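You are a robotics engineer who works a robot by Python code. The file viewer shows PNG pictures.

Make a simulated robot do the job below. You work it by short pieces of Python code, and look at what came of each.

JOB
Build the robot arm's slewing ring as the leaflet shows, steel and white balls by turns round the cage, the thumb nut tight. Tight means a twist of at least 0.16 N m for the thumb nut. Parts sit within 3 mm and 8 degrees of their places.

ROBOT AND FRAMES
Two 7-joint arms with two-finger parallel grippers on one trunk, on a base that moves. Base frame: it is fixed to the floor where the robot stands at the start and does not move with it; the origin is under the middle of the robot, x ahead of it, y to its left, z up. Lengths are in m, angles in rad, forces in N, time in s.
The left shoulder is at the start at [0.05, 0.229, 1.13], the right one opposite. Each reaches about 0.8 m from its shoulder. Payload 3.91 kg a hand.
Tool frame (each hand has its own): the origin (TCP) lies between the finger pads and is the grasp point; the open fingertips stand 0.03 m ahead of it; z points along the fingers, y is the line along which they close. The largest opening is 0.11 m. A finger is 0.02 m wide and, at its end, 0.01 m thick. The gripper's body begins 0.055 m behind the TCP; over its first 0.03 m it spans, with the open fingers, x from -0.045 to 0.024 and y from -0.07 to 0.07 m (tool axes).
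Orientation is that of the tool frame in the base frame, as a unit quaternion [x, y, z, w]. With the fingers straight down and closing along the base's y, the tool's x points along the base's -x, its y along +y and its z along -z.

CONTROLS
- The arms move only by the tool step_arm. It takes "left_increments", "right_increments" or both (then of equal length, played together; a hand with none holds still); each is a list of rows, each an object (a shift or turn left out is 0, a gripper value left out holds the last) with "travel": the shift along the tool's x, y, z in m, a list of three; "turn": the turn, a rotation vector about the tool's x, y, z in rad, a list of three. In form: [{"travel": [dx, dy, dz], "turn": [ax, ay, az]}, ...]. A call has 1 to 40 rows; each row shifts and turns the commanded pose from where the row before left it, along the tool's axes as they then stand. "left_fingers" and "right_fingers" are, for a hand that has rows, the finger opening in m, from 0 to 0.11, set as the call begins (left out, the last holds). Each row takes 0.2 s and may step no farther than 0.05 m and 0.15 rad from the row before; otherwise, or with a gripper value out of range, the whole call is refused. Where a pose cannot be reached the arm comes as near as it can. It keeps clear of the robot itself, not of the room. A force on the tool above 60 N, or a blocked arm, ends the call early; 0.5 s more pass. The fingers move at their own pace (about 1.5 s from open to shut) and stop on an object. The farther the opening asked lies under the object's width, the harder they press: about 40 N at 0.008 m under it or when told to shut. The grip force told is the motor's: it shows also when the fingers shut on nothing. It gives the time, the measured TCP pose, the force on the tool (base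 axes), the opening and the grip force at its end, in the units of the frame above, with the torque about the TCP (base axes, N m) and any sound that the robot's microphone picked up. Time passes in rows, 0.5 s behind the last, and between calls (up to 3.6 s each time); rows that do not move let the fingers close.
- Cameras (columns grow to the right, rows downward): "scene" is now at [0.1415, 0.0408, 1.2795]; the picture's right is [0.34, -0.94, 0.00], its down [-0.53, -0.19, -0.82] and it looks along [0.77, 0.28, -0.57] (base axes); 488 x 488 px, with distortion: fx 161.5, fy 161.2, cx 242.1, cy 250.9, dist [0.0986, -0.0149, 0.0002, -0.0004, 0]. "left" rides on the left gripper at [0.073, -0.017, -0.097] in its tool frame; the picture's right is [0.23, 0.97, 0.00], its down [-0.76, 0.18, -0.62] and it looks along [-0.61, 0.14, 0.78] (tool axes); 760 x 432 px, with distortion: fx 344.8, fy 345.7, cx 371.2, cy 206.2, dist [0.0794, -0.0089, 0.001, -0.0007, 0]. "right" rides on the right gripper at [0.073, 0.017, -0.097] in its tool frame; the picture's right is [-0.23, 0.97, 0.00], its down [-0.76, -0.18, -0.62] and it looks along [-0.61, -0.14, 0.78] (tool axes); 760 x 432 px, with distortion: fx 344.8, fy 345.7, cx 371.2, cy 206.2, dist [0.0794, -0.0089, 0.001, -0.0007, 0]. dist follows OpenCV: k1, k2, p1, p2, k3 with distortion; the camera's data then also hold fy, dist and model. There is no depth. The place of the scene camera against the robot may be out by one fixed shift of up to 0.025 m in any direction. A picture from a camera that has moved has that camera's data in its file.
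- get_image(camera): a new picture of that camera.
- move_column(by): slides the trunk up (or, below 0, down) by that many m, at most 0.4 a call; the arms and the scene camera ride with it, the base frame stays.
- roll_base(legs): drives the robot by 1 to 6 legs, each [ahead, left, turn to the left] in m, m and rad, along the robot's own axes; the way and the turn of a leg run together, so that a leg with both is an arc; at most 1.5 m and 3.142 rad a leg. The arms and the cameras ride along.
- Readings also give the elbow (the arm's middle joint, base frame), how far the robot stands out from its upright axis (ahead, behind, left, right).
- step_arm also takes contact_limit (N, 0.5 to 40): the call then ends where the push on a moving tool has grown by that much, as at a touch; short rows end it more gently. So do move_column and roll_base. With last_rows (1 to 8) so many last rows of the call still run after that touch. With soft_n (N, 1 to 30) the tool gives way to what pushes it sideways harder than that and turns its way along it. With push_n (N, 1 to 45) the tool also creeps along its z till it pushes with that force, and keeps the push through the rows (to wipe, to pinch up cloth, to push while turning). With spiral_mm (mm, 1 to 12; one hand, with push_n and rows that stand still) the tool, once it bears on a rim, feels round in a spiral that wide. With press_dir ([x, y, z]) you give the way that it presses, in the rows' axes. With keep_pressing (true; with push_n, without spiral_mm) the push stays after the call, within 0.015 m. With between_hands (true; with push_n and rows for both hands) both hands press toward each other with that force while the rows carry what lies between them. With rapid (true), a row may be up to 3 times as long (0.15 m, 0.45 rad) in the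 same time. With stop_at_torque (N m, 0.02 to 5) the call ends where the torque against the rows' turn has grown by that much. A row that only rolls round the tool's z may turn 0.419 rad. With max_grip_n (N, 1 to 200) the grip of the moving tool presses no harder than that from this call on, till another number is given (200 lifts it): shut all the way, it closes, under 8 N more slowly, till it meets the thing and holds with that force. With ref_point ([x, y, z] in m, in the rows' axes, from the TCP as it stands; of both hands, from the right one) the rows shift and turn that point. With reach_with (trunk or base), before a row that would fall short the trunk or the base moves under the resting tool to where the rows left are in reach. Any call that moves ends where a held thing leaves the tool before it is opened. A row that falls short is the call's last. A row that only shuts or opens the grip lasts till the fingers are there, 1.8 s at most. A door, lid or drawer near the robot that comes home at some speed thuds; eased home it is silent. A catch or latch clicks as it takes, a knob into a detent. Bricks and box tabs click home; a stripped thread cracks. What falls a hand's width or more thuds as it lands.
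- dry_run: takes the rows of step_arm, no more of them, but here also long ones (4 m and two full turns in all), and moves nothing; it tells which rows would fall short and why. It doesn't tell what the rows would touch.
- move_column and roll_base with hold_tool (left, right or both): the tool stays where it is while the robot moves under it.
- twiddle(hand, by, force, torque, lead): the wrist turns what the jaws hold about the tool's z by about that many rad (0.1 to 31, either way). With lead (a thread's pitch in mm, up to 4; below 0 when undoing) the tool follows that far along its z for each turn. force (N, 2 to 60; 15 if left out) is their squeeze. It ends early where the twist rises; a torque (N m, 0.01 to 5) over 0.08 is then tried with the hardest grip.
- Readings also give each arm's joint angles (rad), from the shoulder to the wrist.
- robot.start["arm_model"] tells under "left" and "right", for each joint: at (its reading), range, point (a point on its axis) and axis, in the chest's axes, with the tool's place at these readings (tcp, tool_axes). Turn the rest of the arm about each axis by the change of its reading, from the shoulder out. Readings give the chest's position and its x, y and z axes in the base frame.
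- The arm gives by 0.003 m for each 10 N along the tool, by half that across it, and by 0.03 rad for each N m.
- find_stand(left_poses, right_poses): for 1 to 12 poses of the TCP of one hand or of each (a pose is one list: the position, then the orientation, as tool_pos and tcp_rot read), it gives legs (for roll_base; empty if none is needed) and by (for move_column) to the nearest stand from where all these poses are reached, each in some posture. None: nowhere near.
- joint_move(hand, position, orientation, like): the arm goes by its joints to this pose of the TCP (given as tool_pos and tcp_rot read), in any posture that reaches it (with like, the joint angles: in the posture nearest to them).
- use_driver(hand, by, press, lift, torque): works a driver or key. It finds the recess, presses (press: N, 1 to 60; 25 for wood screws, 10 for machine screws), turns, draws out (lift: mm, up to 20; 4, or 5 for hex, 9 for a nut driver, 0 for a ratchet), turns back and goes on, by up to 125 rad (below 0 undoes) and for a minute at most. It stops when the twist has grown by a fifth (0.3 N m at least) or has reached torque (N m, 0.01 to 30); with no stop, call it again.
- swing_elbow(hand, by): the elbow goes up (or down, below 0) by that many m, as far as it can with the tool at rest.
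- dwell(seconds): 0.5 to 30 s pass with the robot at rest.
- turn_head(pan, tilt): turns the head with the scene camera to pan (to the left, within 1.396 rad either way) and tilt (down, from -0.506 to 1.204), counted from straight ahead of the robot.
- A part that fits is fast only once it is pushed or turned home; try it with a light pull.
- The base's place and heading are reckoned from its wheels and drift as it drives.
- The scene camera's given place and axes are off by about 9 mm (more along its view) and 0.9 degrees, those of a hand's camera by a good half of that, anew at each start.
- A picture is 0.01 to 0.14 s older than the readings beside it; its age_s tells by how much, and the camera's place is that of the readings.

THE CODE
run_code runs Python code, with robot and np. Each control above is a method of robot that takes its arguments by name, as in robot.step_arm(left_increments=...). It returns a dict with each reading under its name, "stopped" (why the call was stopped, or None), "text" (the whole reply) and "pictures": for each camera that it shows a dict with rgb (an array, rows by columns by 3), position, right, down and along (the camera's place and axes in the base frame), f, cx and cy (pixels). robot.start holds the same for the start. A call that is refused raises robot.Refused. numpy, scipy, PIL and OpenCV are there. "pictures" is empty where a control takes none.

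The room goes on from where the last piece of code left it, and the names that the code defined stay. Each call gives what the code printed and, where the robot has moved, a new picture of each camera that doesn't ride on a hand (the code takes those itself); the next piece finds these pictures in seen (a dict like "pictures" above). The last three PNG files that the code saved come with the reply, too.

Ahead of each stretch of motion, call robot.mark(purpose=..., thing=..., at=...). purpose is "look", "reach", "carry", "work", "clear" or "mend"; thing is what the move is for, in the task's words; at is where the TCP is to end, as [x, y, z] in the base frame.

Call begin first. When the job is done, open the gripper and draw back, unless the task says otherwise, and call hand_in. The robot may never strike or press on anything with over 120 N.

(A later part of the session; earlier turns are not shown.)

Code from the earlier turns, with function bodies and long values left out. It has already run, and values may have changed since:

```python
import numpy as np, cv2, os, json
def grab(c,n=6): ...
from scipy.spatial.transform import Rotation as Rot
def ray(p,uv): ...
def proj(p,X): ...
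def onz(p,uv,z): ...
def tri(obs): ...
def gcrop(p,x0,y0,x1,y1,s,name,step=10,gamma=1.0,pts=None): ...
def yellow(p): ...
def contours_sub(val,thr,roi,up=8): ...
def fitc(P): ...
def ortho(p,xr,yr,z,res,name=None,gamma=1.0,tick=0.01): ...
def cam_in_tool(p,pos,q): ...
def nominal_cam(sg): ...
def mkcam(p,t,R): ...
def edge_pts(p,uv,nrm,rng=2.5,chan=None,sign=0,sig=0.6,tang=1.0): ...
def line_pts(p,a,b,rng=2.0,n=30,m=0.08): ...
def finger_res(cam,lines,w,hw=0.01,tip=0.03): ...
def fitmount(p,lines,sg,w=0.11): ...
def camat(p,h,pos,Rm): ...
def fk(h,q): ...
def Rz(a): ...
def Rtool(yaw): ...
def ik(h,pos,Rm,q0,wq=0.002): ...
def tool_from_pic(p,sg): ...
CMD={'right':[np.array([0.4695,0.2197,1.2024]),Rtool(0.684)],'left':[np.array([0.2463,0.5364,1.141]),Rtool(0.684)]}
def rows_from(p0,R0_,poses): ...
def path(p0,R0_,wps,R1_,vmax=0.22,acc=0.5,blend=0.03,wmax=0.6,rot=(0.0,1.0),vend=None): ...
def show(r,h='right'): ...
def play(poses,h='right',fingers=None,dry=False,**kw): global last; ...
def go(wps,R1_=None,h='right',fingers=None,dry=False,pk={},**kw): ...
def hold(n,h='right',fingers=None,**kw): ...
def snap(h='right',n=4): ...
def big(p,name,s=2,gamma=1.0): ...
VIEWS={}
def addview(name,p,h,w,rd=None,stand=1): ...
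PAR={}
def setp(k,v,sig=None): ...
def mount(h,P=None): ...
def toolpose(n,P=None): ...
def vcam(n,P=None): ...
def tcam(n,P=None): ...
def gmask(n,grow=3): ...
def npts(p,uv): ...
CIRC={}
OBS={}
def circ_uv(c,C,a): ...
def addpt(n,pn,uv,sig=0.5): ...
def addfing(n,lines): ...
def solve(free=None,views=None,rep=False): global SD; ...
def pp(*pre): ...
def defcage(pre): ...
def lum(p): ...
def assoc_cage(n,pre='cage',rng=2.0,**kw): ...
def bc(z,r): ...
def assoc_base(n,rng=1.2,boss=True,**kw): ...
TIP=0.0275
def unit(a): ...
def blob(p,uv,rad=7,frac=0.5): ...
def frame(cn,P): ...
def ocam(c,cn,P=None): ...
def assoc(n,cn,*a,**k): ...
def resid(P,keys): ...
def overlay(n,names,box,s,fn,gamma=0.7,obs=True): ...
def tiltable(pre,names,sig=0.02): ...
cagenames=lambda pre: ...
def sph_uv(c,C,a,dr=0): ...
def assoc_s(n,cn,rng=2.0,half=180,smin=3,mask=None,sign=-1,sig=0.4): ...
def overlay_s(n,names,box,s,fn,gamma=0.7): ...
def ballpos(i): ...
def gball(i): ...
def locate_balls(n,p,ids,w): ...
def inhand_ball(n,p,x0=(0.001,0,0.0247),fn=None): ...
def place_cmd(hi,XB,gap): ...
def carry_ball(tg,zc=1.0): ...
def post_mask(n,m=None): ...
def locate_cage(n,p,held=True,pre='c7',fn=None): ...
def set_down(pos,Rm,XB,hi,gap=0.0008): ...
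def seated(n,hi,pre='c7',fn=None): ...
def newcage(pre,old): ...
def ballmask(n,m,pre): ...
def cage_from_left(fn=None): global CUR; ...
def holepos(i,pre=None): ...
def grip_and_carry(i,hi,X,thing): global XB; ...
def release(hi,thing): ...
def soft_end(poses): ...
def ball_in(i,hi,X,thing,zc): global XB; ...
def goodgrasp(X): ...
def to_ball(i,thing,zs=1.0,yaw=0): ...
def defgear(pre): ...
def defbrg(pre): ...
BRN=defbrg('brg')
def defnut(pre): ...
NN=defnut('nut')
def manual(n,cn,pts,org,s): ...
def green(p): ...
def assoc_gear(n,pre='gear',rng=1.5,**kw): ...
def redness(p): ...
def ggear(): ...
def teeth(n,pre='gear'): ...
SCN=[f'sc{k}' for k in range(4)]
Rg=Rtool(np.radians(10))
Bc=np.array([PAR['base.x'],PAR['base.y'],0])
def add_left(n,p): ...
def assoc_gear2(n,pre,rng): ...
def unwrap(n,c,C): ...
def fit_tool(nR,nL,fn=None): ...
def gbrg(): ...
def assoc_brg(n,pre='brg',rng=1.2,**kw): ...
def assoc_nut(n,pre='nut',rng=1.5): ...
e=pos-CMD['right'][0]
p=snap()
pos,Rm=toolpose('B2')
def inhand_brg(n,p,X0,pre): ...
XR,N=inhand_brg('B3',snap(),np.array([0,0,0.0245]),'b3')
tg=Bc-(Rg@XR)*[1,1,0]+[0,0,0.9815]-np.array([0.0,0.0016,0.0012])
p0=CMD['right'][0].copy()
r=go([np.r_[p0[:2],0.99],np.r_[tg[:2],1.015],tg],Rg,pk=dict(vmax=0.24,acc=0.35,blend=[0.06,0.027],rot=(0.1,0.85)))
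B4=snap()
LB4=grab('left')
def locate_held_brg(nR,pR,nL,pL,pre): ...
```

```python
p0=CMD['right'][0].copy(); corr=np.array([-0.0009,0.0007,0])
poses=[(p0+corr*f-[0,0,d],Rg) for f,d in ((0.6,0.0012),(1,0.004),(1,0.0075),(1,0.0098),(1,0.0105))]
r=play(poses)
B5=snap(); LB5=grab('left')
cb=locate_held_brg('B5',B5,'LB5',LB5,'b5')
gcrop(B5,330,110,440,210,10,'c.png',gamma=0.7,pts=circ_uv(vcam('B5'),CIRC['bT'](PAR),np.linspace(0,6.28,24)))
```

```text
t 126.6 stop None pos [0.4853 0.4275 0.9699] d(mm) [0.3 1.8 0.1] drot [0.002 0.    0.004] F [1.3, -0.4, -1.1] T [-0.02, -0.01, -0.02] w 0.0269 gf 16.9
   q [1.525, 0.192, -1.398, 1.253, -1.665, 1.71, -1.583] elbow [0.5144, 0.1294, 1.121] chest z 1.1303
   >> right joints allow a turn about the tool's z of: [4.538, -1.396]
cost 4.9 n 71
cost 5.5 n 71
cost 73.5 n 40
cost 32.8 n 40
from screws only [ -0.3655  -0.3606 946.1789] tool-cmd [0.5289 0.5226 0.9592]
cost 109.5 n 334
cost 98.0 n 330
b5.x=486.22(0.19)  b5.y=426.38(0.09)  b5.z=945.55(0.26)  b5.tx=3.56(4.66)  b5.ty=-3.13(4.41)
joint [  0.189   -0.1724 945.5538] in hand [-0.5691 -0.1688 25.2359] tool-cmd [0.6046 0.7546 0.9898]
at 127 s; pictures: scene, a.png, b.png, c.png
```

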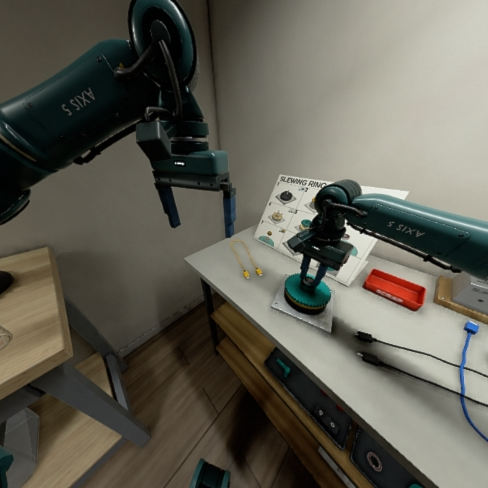

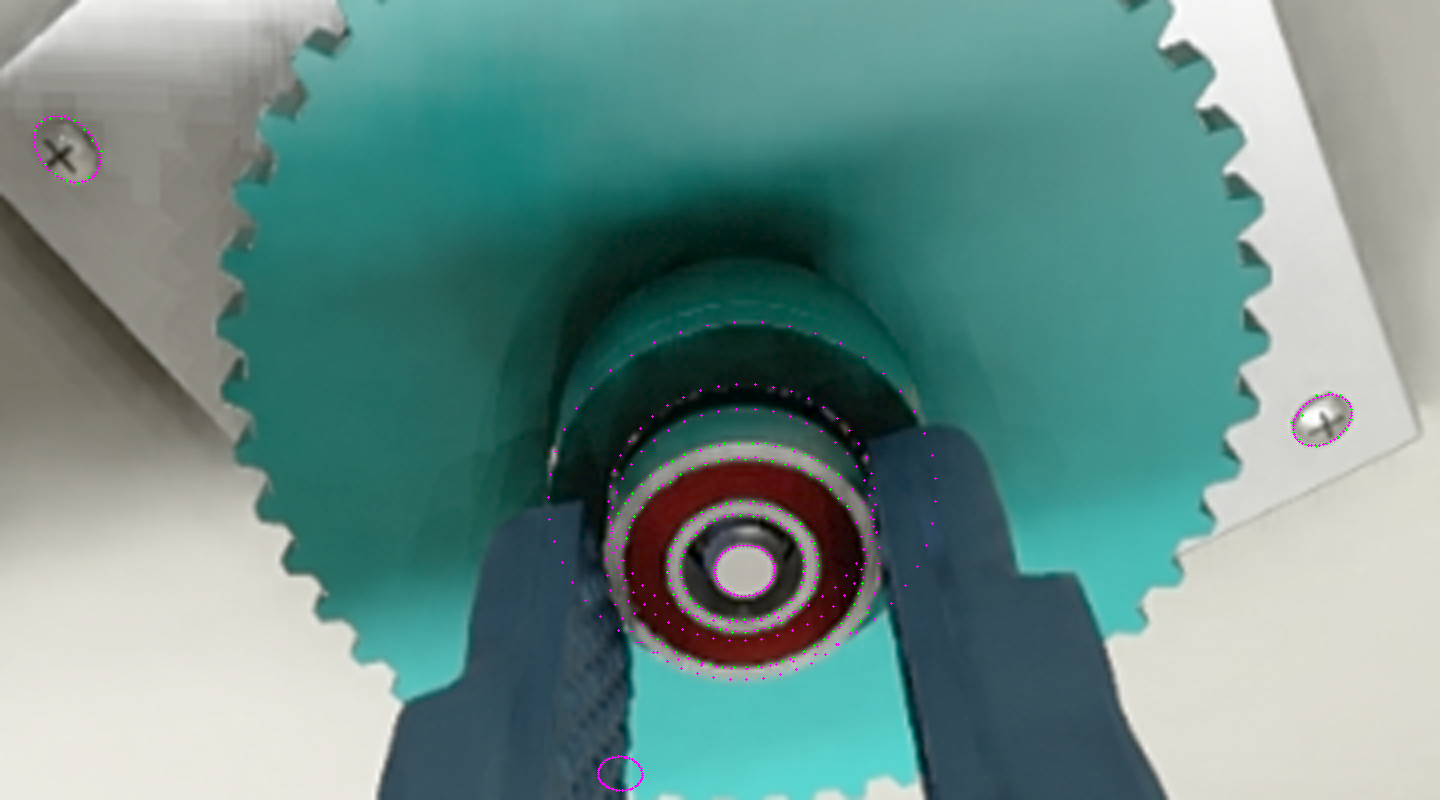

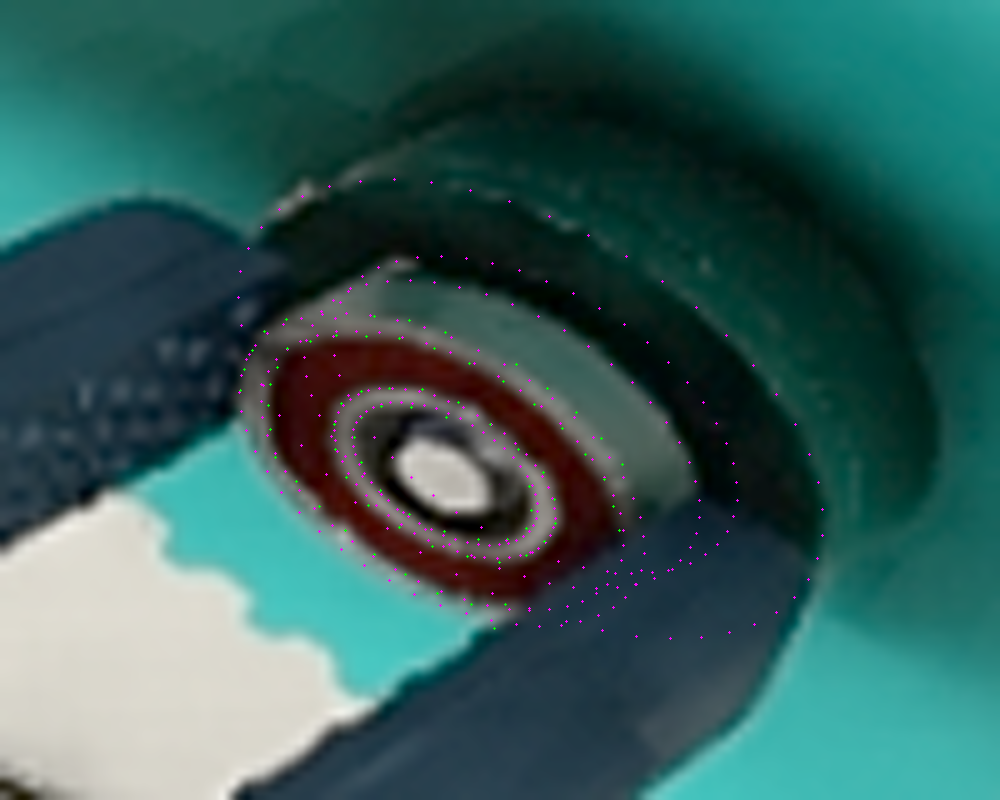

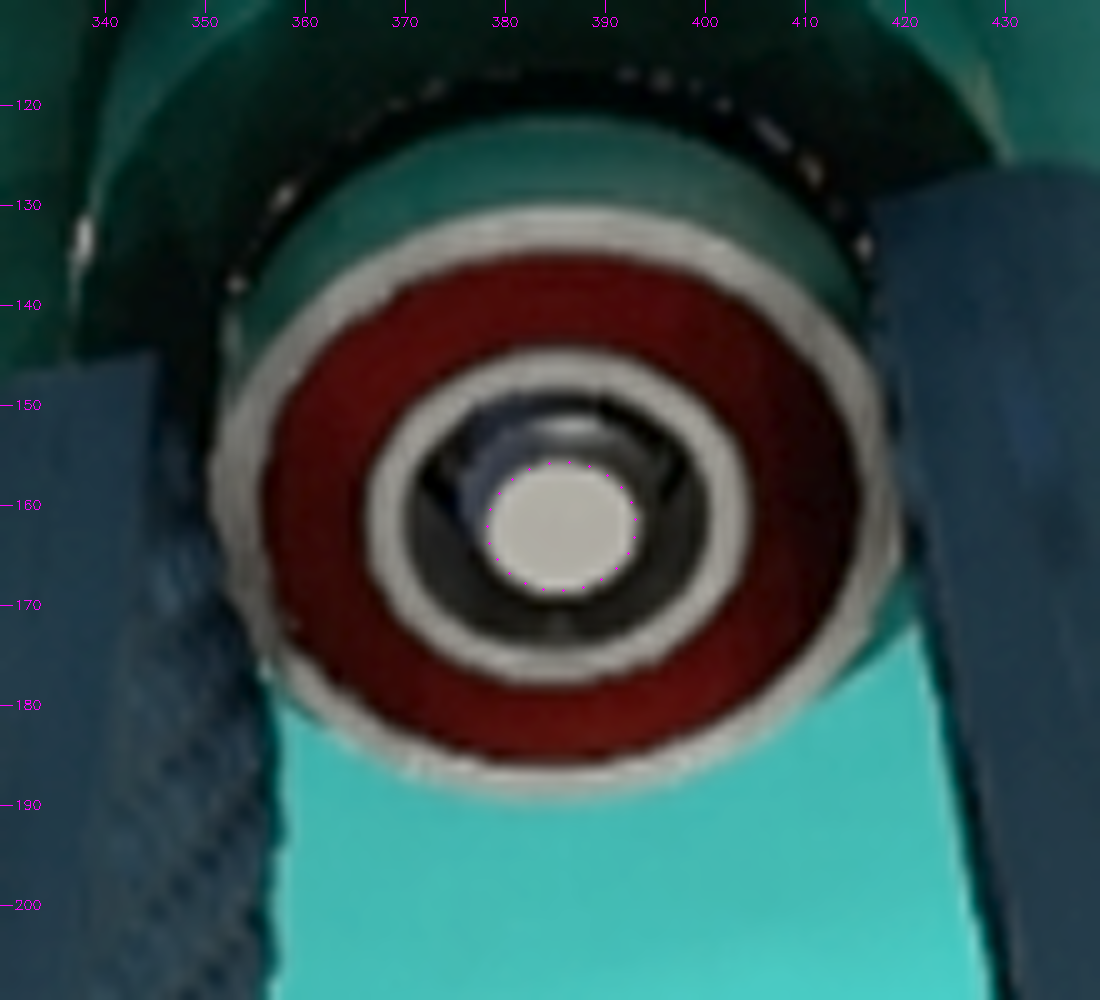

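```python
p0=CMD['right'][0].copy()
dzs=np.cumsum([0.001,0.0015,0.0015,0.0015,0.0012,0.001,0.001,0.0008,0.0007]); print(dzs[-1])
r=play([(p0-[0,0,d],Rg) for d in dzs],contact_limit=5)
B6=snap(); LB6=grab('left')
cb=locate_held_brg('B6',B6,'LB6',LB6,'b6')
```

```text
0.010199999999999999
t 128.6 stop None pos [0.4861 0.4267 0.9614] d(mm) [1.1 1.  1.8] drot [0.002 0.    0.004] F [-0.9, -0.3, 2.5] T [-0.08, 0.03, -0.02] w 0.0269 gf 17.5
   q [1.513, 0.194, -1.407, 1.255, -1.674, 1.696, -1.583] elbow [0.5137, 0.129, 1.1157] chest z 1.1303
   >> right joints allow a turn about the tool's z of: [4.712, -1.396]
cost 6.4 n 71
cost 5.9 n 71
cost 65.4 n 39
cost 41.2 n 39
from screws only [ -0.1436  -0.3721 937.0818] tool-cmd [0.7612 0.4376 2.0621]
cost 136.5 n 333
cost 127.1 n 328
b6.x=486.20(0.19)  b6.y=426.39(0.09)  b6.z=936.81(0.27)  b6.tx=2.57(4.47)  b6.ty=-0.12(4.27)
joint [  0.173   -0.1606 936.8112] in hand [-0.3343 -0.1091 24.8854] tool-cmd [0.8388 0.6736 2.0969]
at 129 s; pictures: scene, a.png, b.png
```

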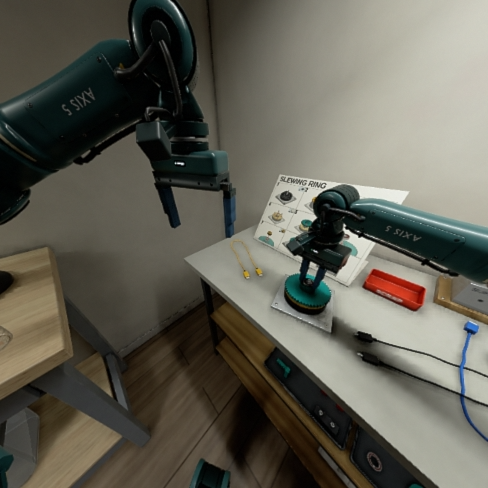

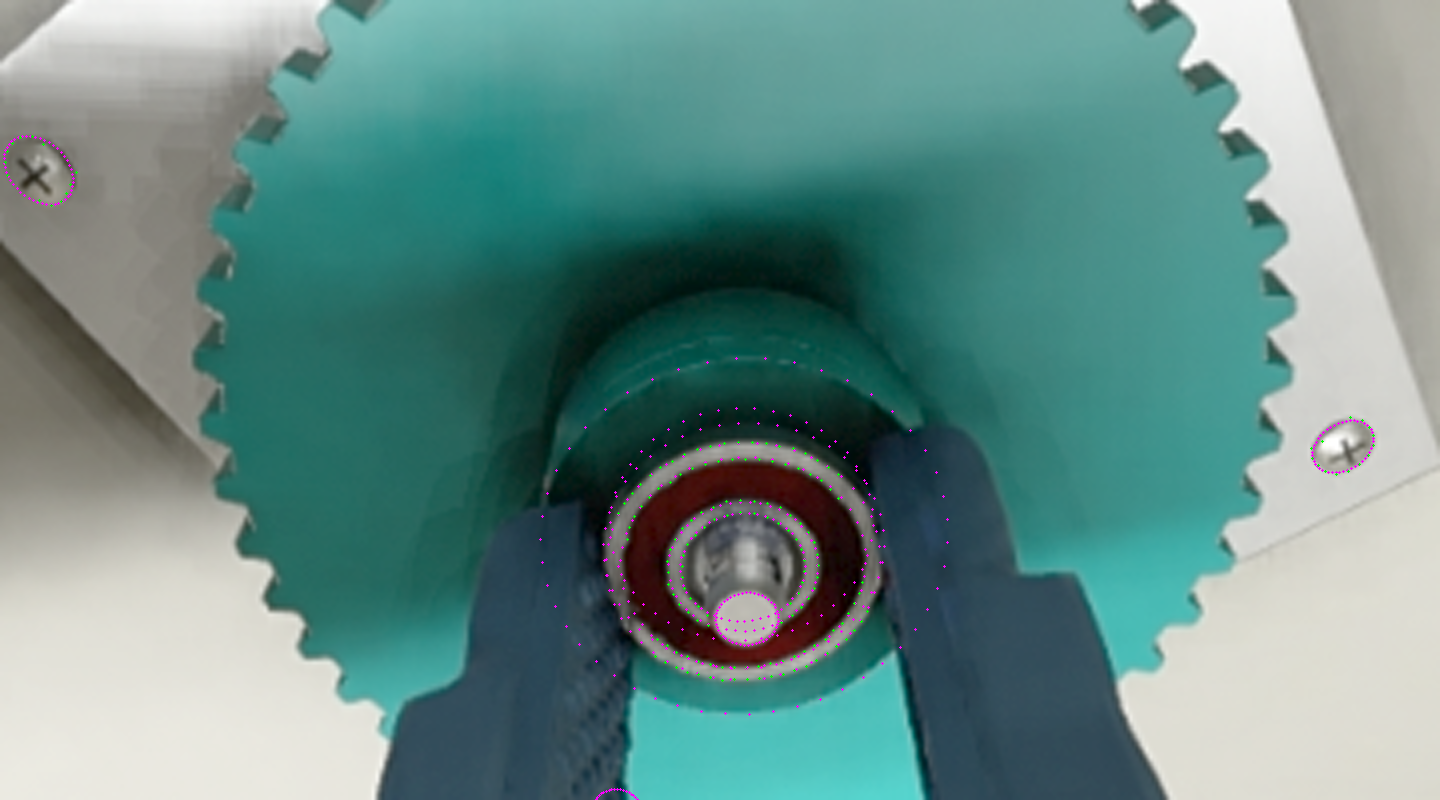

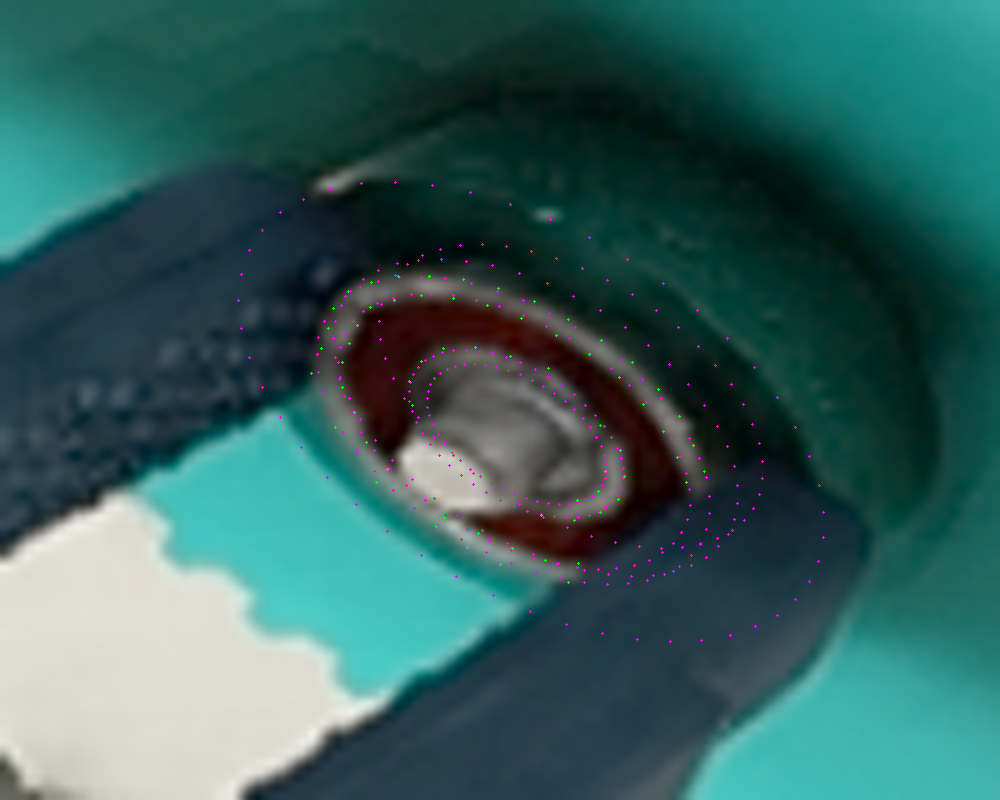

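```python
robot.mark(purpose='clear',thing='bearing',at=CMD['right'][0].round(4).tolist())
r=hold(1,fingers=0.039)
B7=snap(); LB7=grab('left')
cb=locate_held_brg('B7',B7,'LB7',LB7,'b7')
assert abs(cb[2]-0.937)<0.001
ND=0.008
def gnut(): return np.array([PAR['nut.x'],PAR['nut.y'],PAR['nut.z']-ND+TIP])
OFFT=np.array([-0.0006,0.0016,0.001])
g=gnut(); gc=g-OFFT; p0=CMD['right'][0].copy(); Rn=Rtool(np.radians(-3))
wps=[np.r_[p0[:2],1.005],gc+[0,0,0.075],gc+[0,0,0.022]]; pk=dict(vmax=0.24,acc=0.35,blend=[0.025,0.04],rot=(0.15,0.85))
go(wps,Rn,pk=pk,dry=True)
robot.mark(purpose='reach',thing='thumb nut',at=g.round(4).tolist())
r=go(wps,Rn,pk=pk)
p=snap(); addview('N1',p,'right',r['right_grip_width'],p['rd'])
for rng in (4,1.5):
    assoc_nut('N1',rng=rng); solve(['N1.'],['N1'])
pos,Rm=toolpose('N1'); print((pos-CMD['right'][0])*1000,Rot.from_matrix(Rm@CMD['right'][1].T).as_rotvec())
overlay('N1',NN,(320,80,450,200),9,'c.png')
```

```text
t 129.2 stop None pos [0.486  0.4278 0.9618] d(mm) [1.  2.1 2.2] drot [0.004 0.    0.004] F [-0.5, 2.7, 4.9] T [-0.02, 0.01, -0.02] w 0.0385 gf 0.0
   q [1.513, 0.192, -1.407, 1.253, -1.674, 1.695, -1.585] elbow [0.5134, 0.1317, 1.119] chest z 1.1303
   >> right joints allow a turn about the tool's z of: [4.712, -1.396]
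cost 4.9 n 71
cost 4.1 n 72
cost 91.1 n 41
cost 29.2 n 40
from screws only [ -0.7129   0.869  937.3404] tool-cmd [0.1544 1.7208 2.3206]
cost 95.6 n 261
cost 114.3 n 382
b7.x=486.00(0.17)  b7.y=426.44(0.09)  b7.z=936.54(0.23)  b7.tx=4.81(4.35)  b7.ty=-1.50(4.24)
joint [ -0.0288  -0.1139 936.5421] in hand [-0.5317 -1.2721 25.4328] tool-cmd [0.1977 1.8612 2.3754]
18 every row is in reach
t 133.3 stop None pos [ 0.7939 -0.0974  0.9229] d(mm) [0.6 1.8 1.1] drot [0.004 0.004 0.002] F [0.4, 0.3, -0.1] T [0.0, -0.04, 0.02] w 0.039 gf 0.1
   q [1.358, 1.316, -1.339, 1.054, -1.627, 1.569, -2.674] elbow [0.513, -0.2016, 1.1163] chest z 1.1307
   >> right joints allow a turn about the tool's z of: [5.585, -0.349]
cost 14.1 n 32
cost 13.8 n 32
[-0.1641  1.4959  0.0547] [0.0025 0.0018 0.0009]
at 133 s; pictures: scene, a.png, b.png, c.png
```

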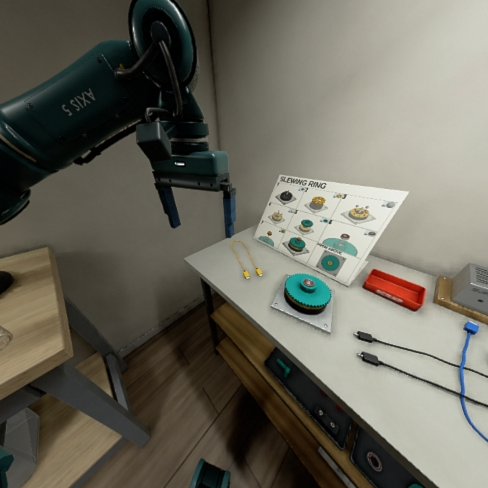

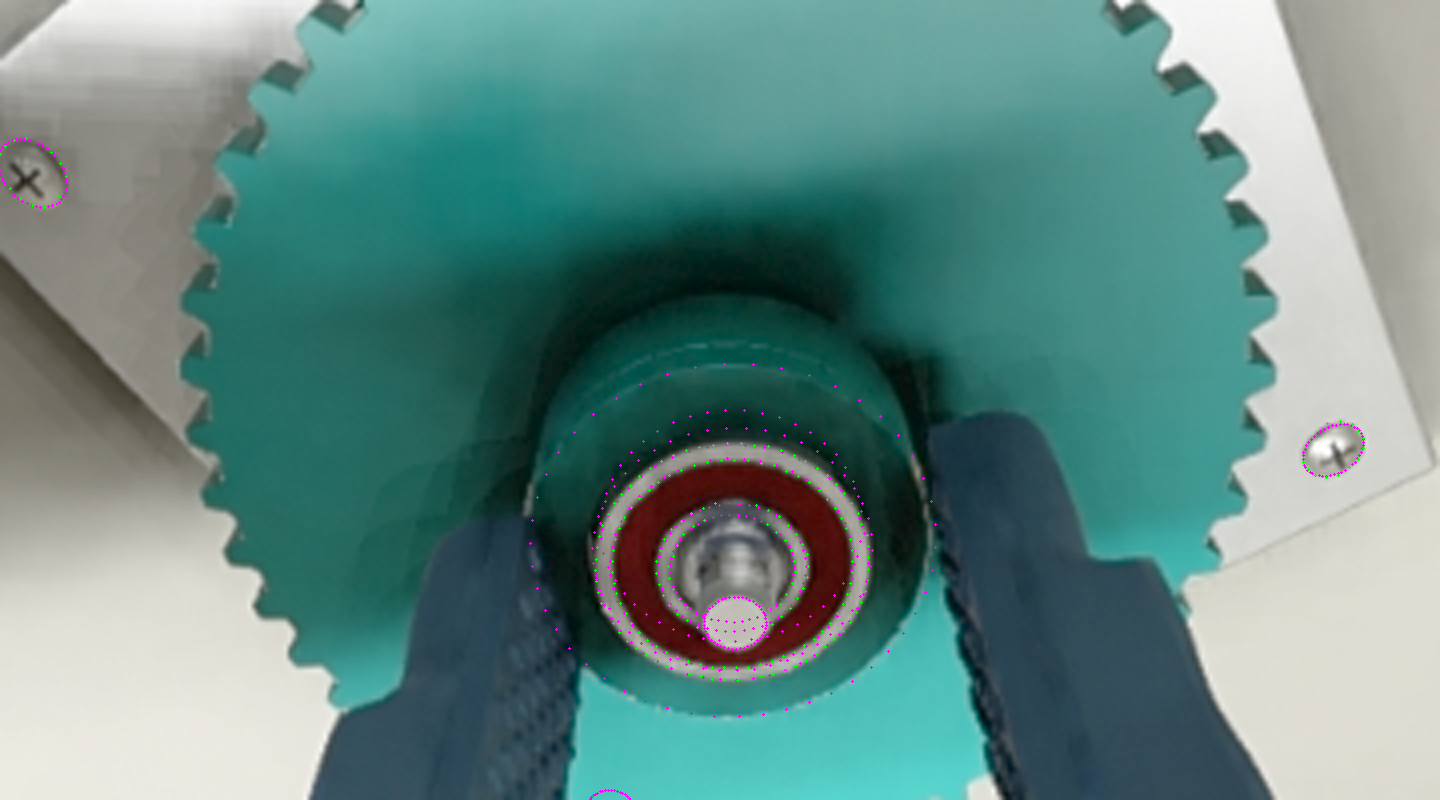

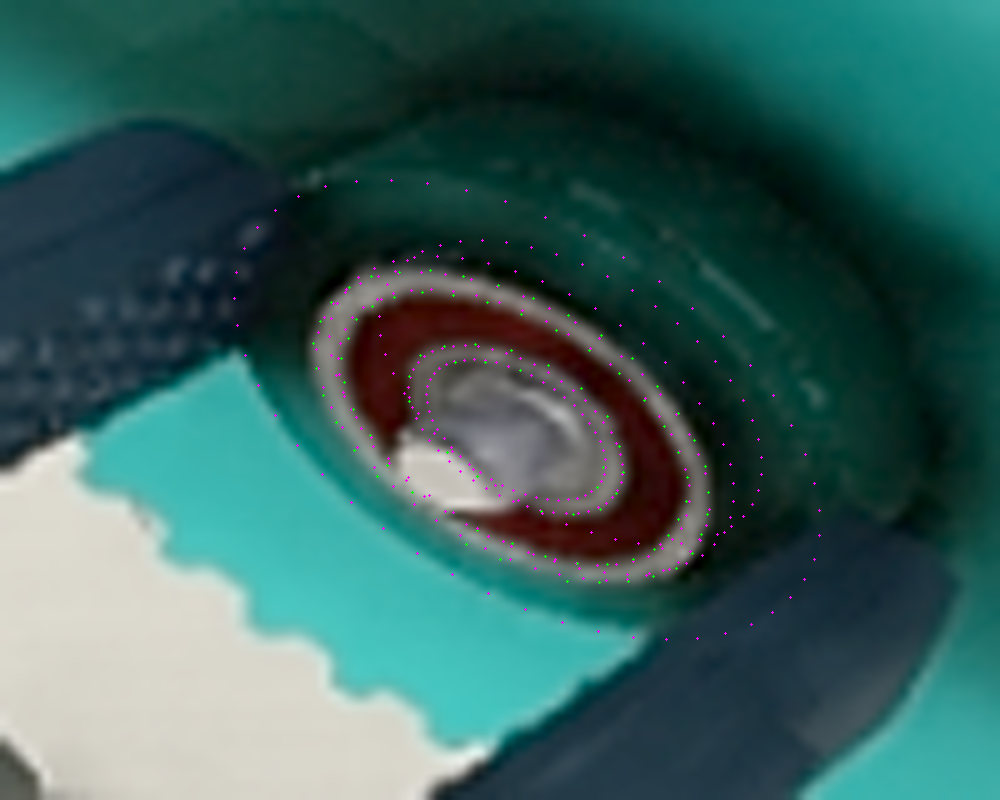

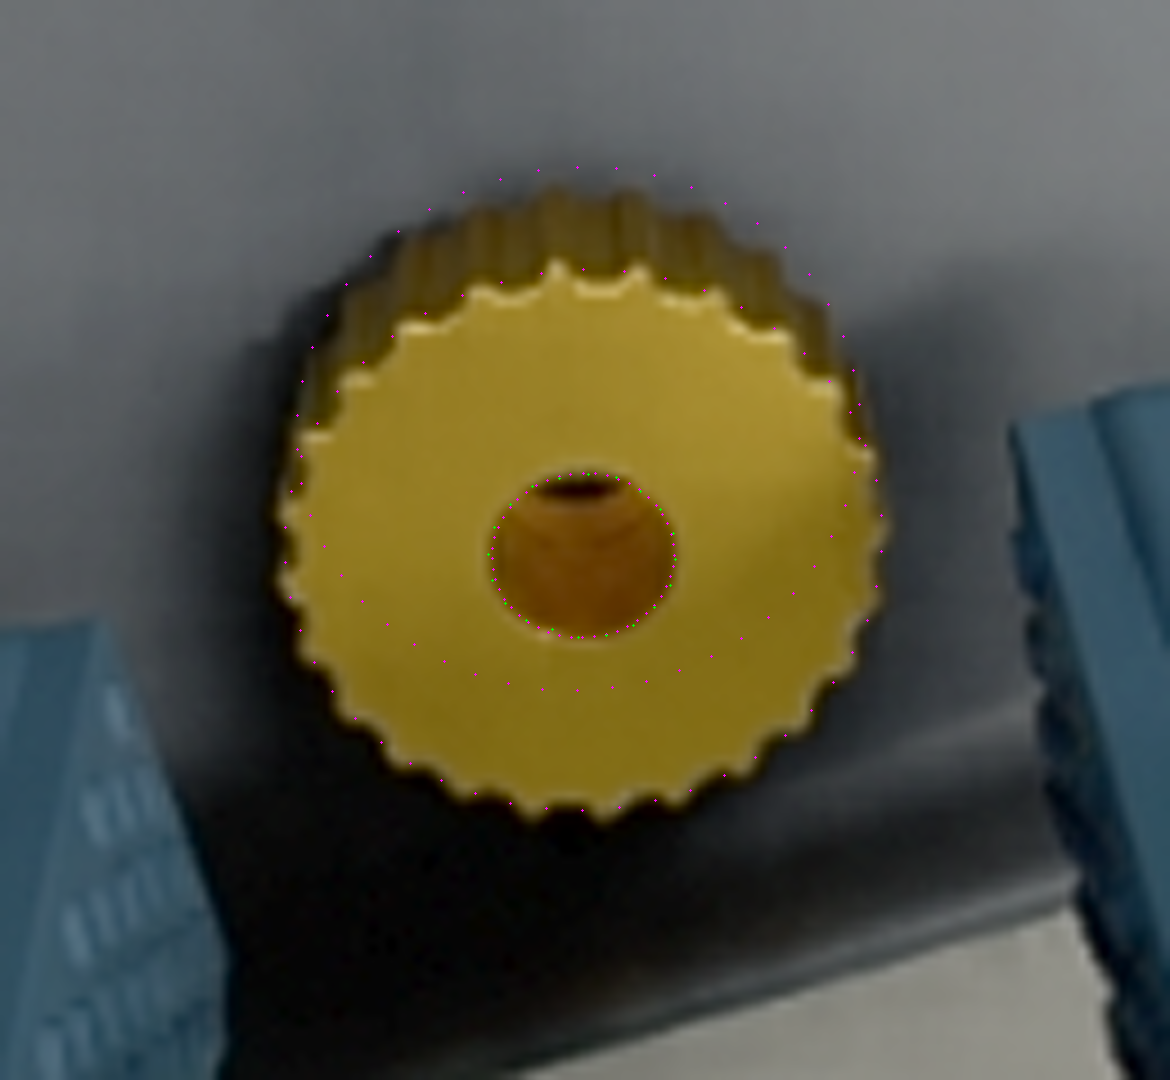

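```python
PAR['nut.ro']=0.015; PAR['nut.h']=0.010
e=pos-CMD['right'][0]; e[2]=0.0006
r=go([gnut()-e],pk=dict(vmax=0.045,acc=0.13))
p=snap(); addview('N2',p,'right',r['right_grip_width'],p['rd'])
for rng in (4,1.5):
    assoc_nut('N2',rng=rng); solve(['N2.'],['N2'])
pos,Rm=toolpose('N2'); print((pos-CMD['right'][0])*1000,Rot.from_matrix(Rm@CMD['right'][1].T).as_rotvec())
print('nut in tool',Rm.T@(np.array([PAR['nut.'+k] for k in 'xyz'])-pos)*1000)
overlay('N2',NN,(320,100,450,220),9,'c.png')
```

```text
t 134.5 stop None pos [ 0.7931 -0.0987  0.9008] d(mm) [0.2 0.4 0.6] drot [0.004 0.004 0.002] F [-0.5, 0.0, -0.2] T [0.01, 0.02, -0.01] w 0.039 gf 0.1
   q [1.309, 1.312, -1.349, 1.052, -1.609, 1.511, -2.672] elbow [0.5106, -0.2024, 1.111] chest z 1.1307
   >> right joints allow a turn about the tool's z of: [5.585, -0.349]
cost 24.3 n 27
cost 24.6 n 33
[-0.4186  1.754  -0.3143] [0.0017 0.002  0.0005]
nut in tool [-0.3059 -0.2734 18.5847]
at 135 s; pictures: scene, c.png
```

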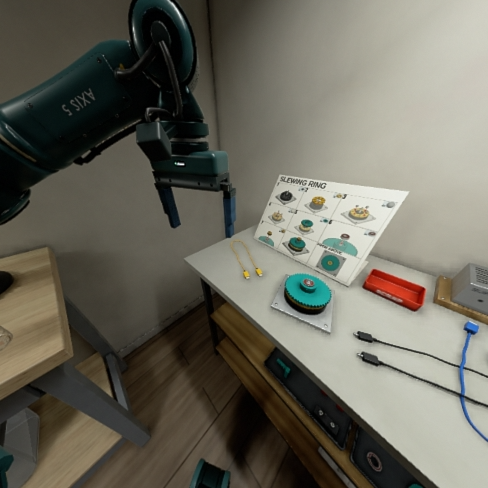

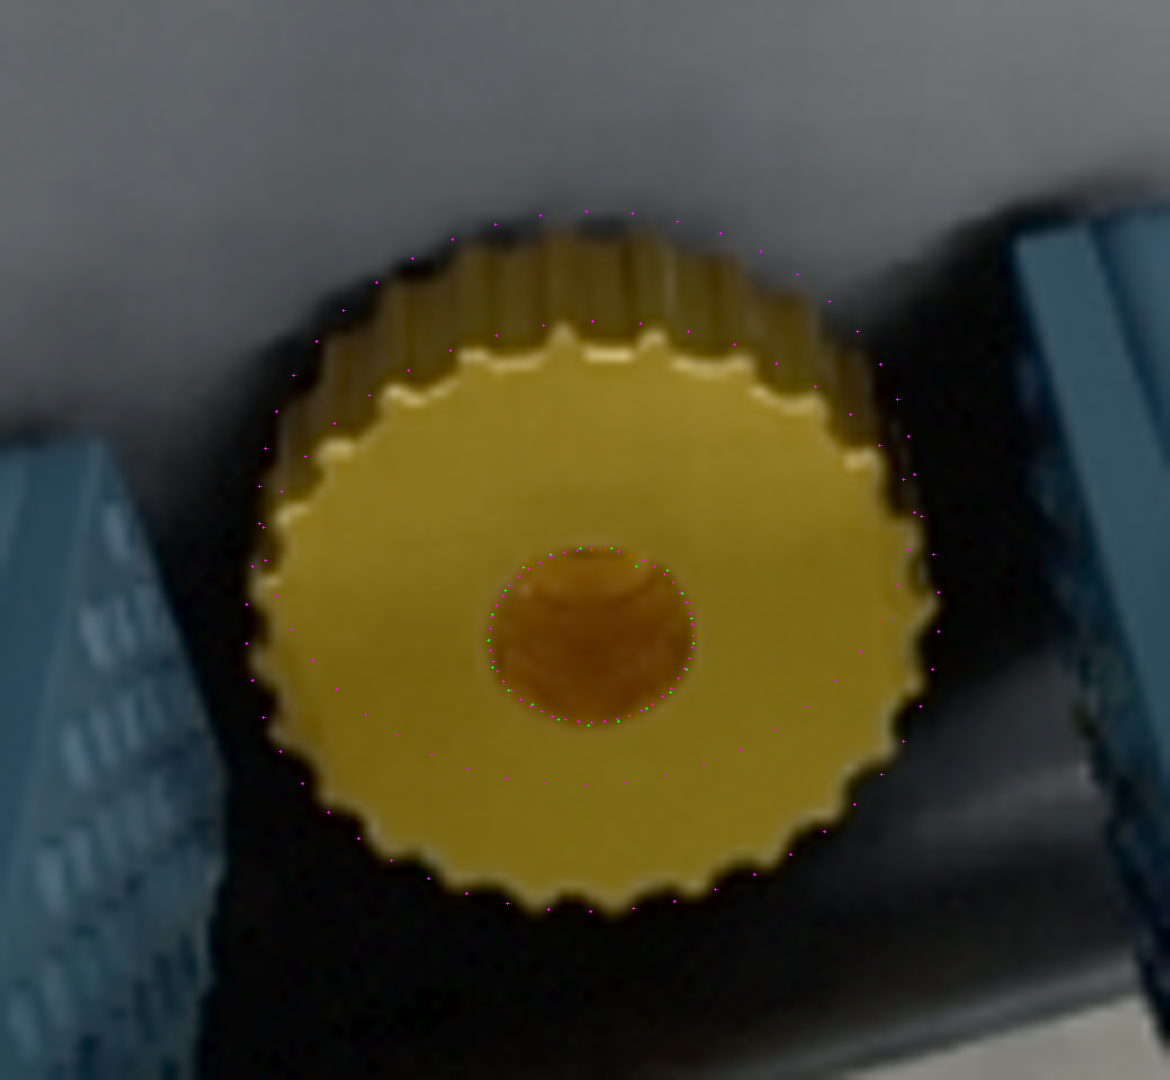

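```python
r=hold(1,fingers=0.0,max_grip_n=20)
assert 0.026<r['right_grip_width']<0.032
p=snap(); addview('N3',p,'right',r['right_grip_width'],p['rd']); pos,Rm=toolpose('N3')
c=pos+Rm@np.array([-0.0005,0,0.019]); setp('n3.x',c[0]); setp('n3.y',c[1]); setp('n3.z',c[2],0.0002); N3N=defnut('n3')
for rng in (3,1.3):
    assoc_nut('N3','n3',rng=rng); solve(['n3.'],['N3'])
XN=Rm.T@(np.array([PAR['n3.'+k] for k in 'xyz'])-pos); print('in hand',XN*1000)
overlay('N3',N3N,(320,100,450,220),6,'c.png')
tg=Bc-(Rg@XN)*[1,1,0]+[0,0,0.9835]-np.array([0.0005,0.0009,0.0008])
robot.mark(purpose='carry',thing='thumb nut',at=[round(Bc[0],4),round(Bc[1],4),0.979])
p0=CMD['right'][0].copy()
r=go([np.r_[p0[:2],0.99],np.r_[tg[:2],1.017],tg],Rg,pk=dict(vmax=0.24,acc=0.35,blend=[0.06,0.027],rot=(0.1,0.85)))
N4=snap(); LN4=grab('left'); big(N4,'a.png',gamma=0.7); gcrop(LN4,0,60,140,170,9,'b.png',gamma=0.7)
```

```text
t 135.5 stop None pos [ 0.793  -0.0989  0.9008] d(mm) [0.1 0.2 0.6] drot [0.004 0.004 0.002] F [-0.7, 0.4, 0.3] T [0.04, -0.03, -0.04] w 0.029 gf 17.4
   q [1.309, 1.312, -1.349, 1.052, -1.609, 1.511, -2.672] elbow [0.5106, -0.2024, 1.111] chest z 1.1307
   >> right joints allow a turn about the tool's z of: [5.585, -0.349]
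cost 13.6 n 25
cost 15.8 n 25
in hand [-0.499   0.0708 18.907 ]
t 139.7 stop None pos [0.4855 0.4254 0.9835] d(mm) [ 0.5 -0.1  0.8] drot [-0.002 -0.004  0.002] F [0.1, -0.3, -0.4] T [0.0, 0.01, 0.01] w 0.029 gf 17.4
   q [1.548, 0.188, -1.393, 1.251, -1.651, 1.73, -1.58] elbow [0.5157, 0.1295, 1.1254] chest z 1.1321
   >> right joints allow a turn about the tool's z of: [4.538, -1.396]
at 140 s; pictures: scene, c.png, a.png, b.png
```

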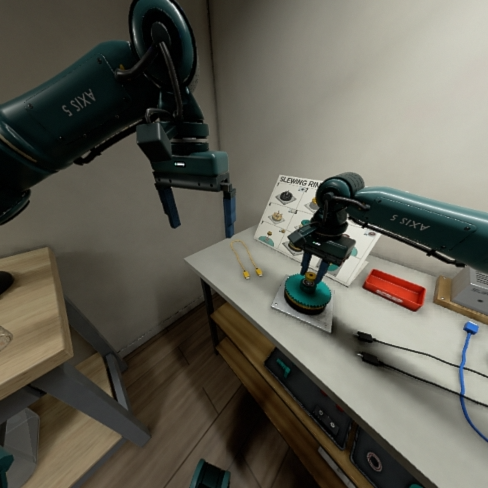

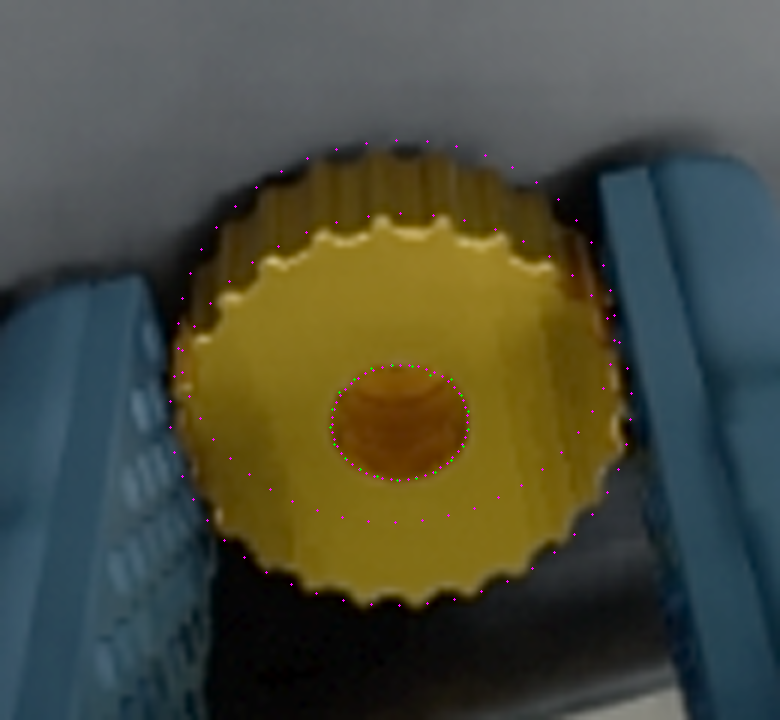

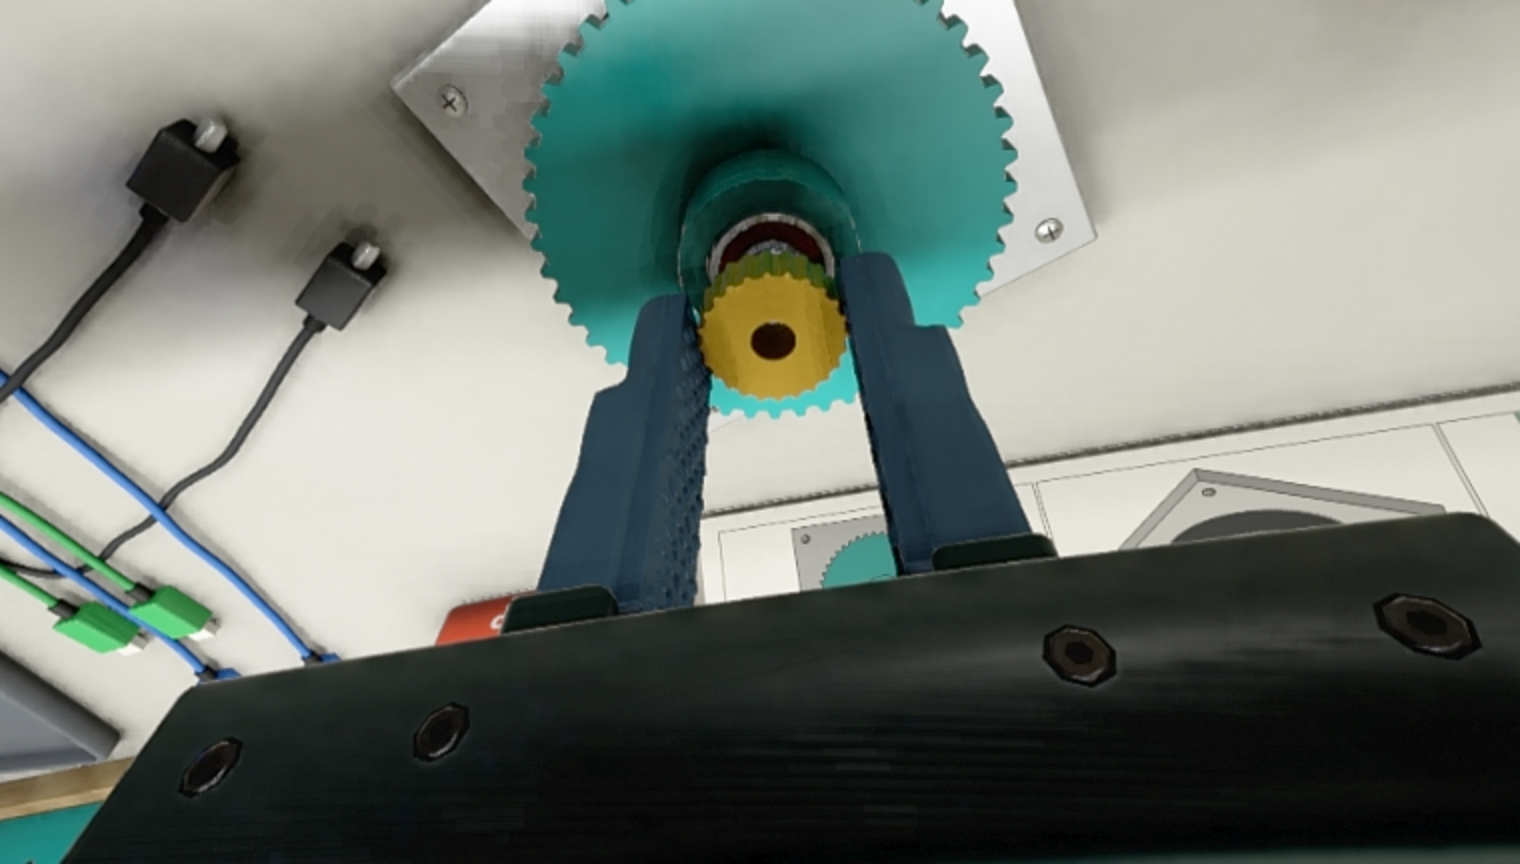

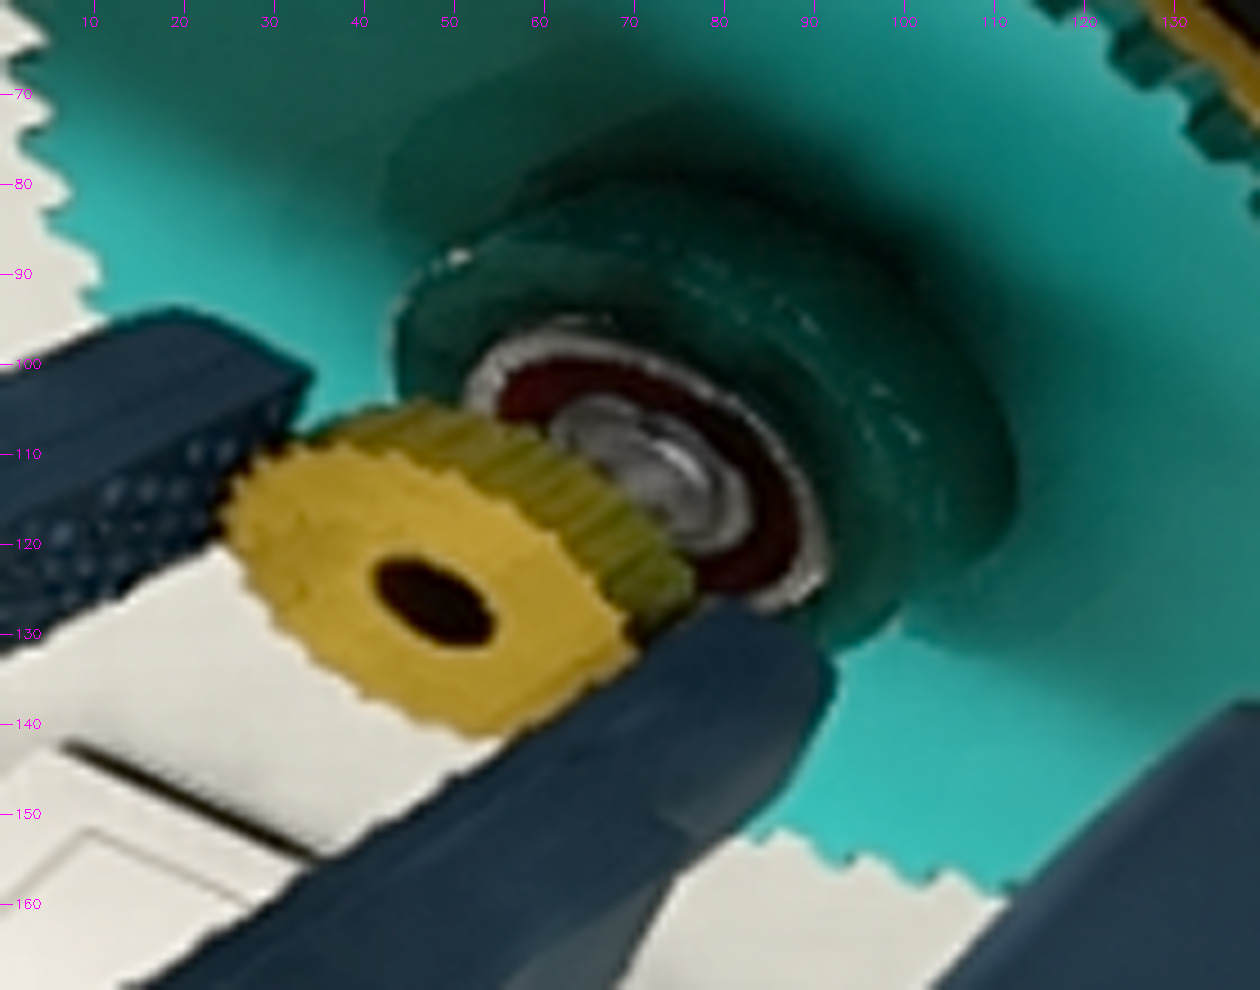

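```python
def locate_nut(nR,pR,nL,pL,pre,X0=None,rng0=2.5,screws=(0,2)):
    addview(nR,pR,'right',pR['rd']['right_grip_width'],pR['rd']); add_left(nL,pL)
    for rng in (3,1.3):
        for k in screws: assoc(nR,f'sc{k}',rng,smin=3)
        if any(k[0]==nR for k in OBS): solve([nR+'.'],[nR])
    pos,Rm=toolpose(nR); c=pos+Rm@(XN if X0 is None else X0); print('from screws only',(c-Bc)*1000,'tool-cmd',(pos-CMD['right'][0])*1000,Rot.from_matrix(Rm@CMD['right'][1].T).as_rotvec())
    for k,v in zip('xyz',c): setp(pre+'.'+k,v)
    N=defnut(pre)
    for rng in (rng0,1.2):
        for n in (nR,nL): assoc(n,pre+'I',rng,chan=VIEWS[n]['p']['rgbf'][...,0],sign=1,smin=8,bias=(n+'.nb',-1))
        solve([pre+'.',nR+'.',nL+'.'],[nR,nL])
    pp(pre+'.'); pos,Rm=toolpose(nR); c=np.array([PAR[pre+'.'+k] for k in 'xyz'])
    print('joint',(c-Bc)*1000,'in hand',Rm.T@(c-pos)*1000,'tool-cmd',(pos-CMD['right'][0])*1000)
    overlay(nR,N+SCN+['gsT'],(190,20,570,230),4,'a.png',0.6); overlay(nL,N+['gsT'],(15,70,125,150),9,'b.png',0.6)
    return c
cn=locate_nut('N4',N4,'LN4',LN4,'n4')
```

```text
cost 6.0 n 72
cost 6.4 n 71
cost 76.9 n 42
cost 19.7 n 38
from screws only [ -0.1966  -0.7244 964.5943] tool-cmd [0.2132 0.1853 0.7989] [-0.0005 -0.0048  0.001 ]
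cost 32.7 n 153
cost 33.7 n 153
n4.x=486.65(0.50)  n4.y=426.01(0.12)  n4.z=963.63(0.70)
joint [  0.6256  -0.5405 963.6303] in hand [-1.2653 -0.0407 19.9206] tool-cmd [0.2643 0.3674 0.8454]
at 140 s; pictures: a.png, b.png
```

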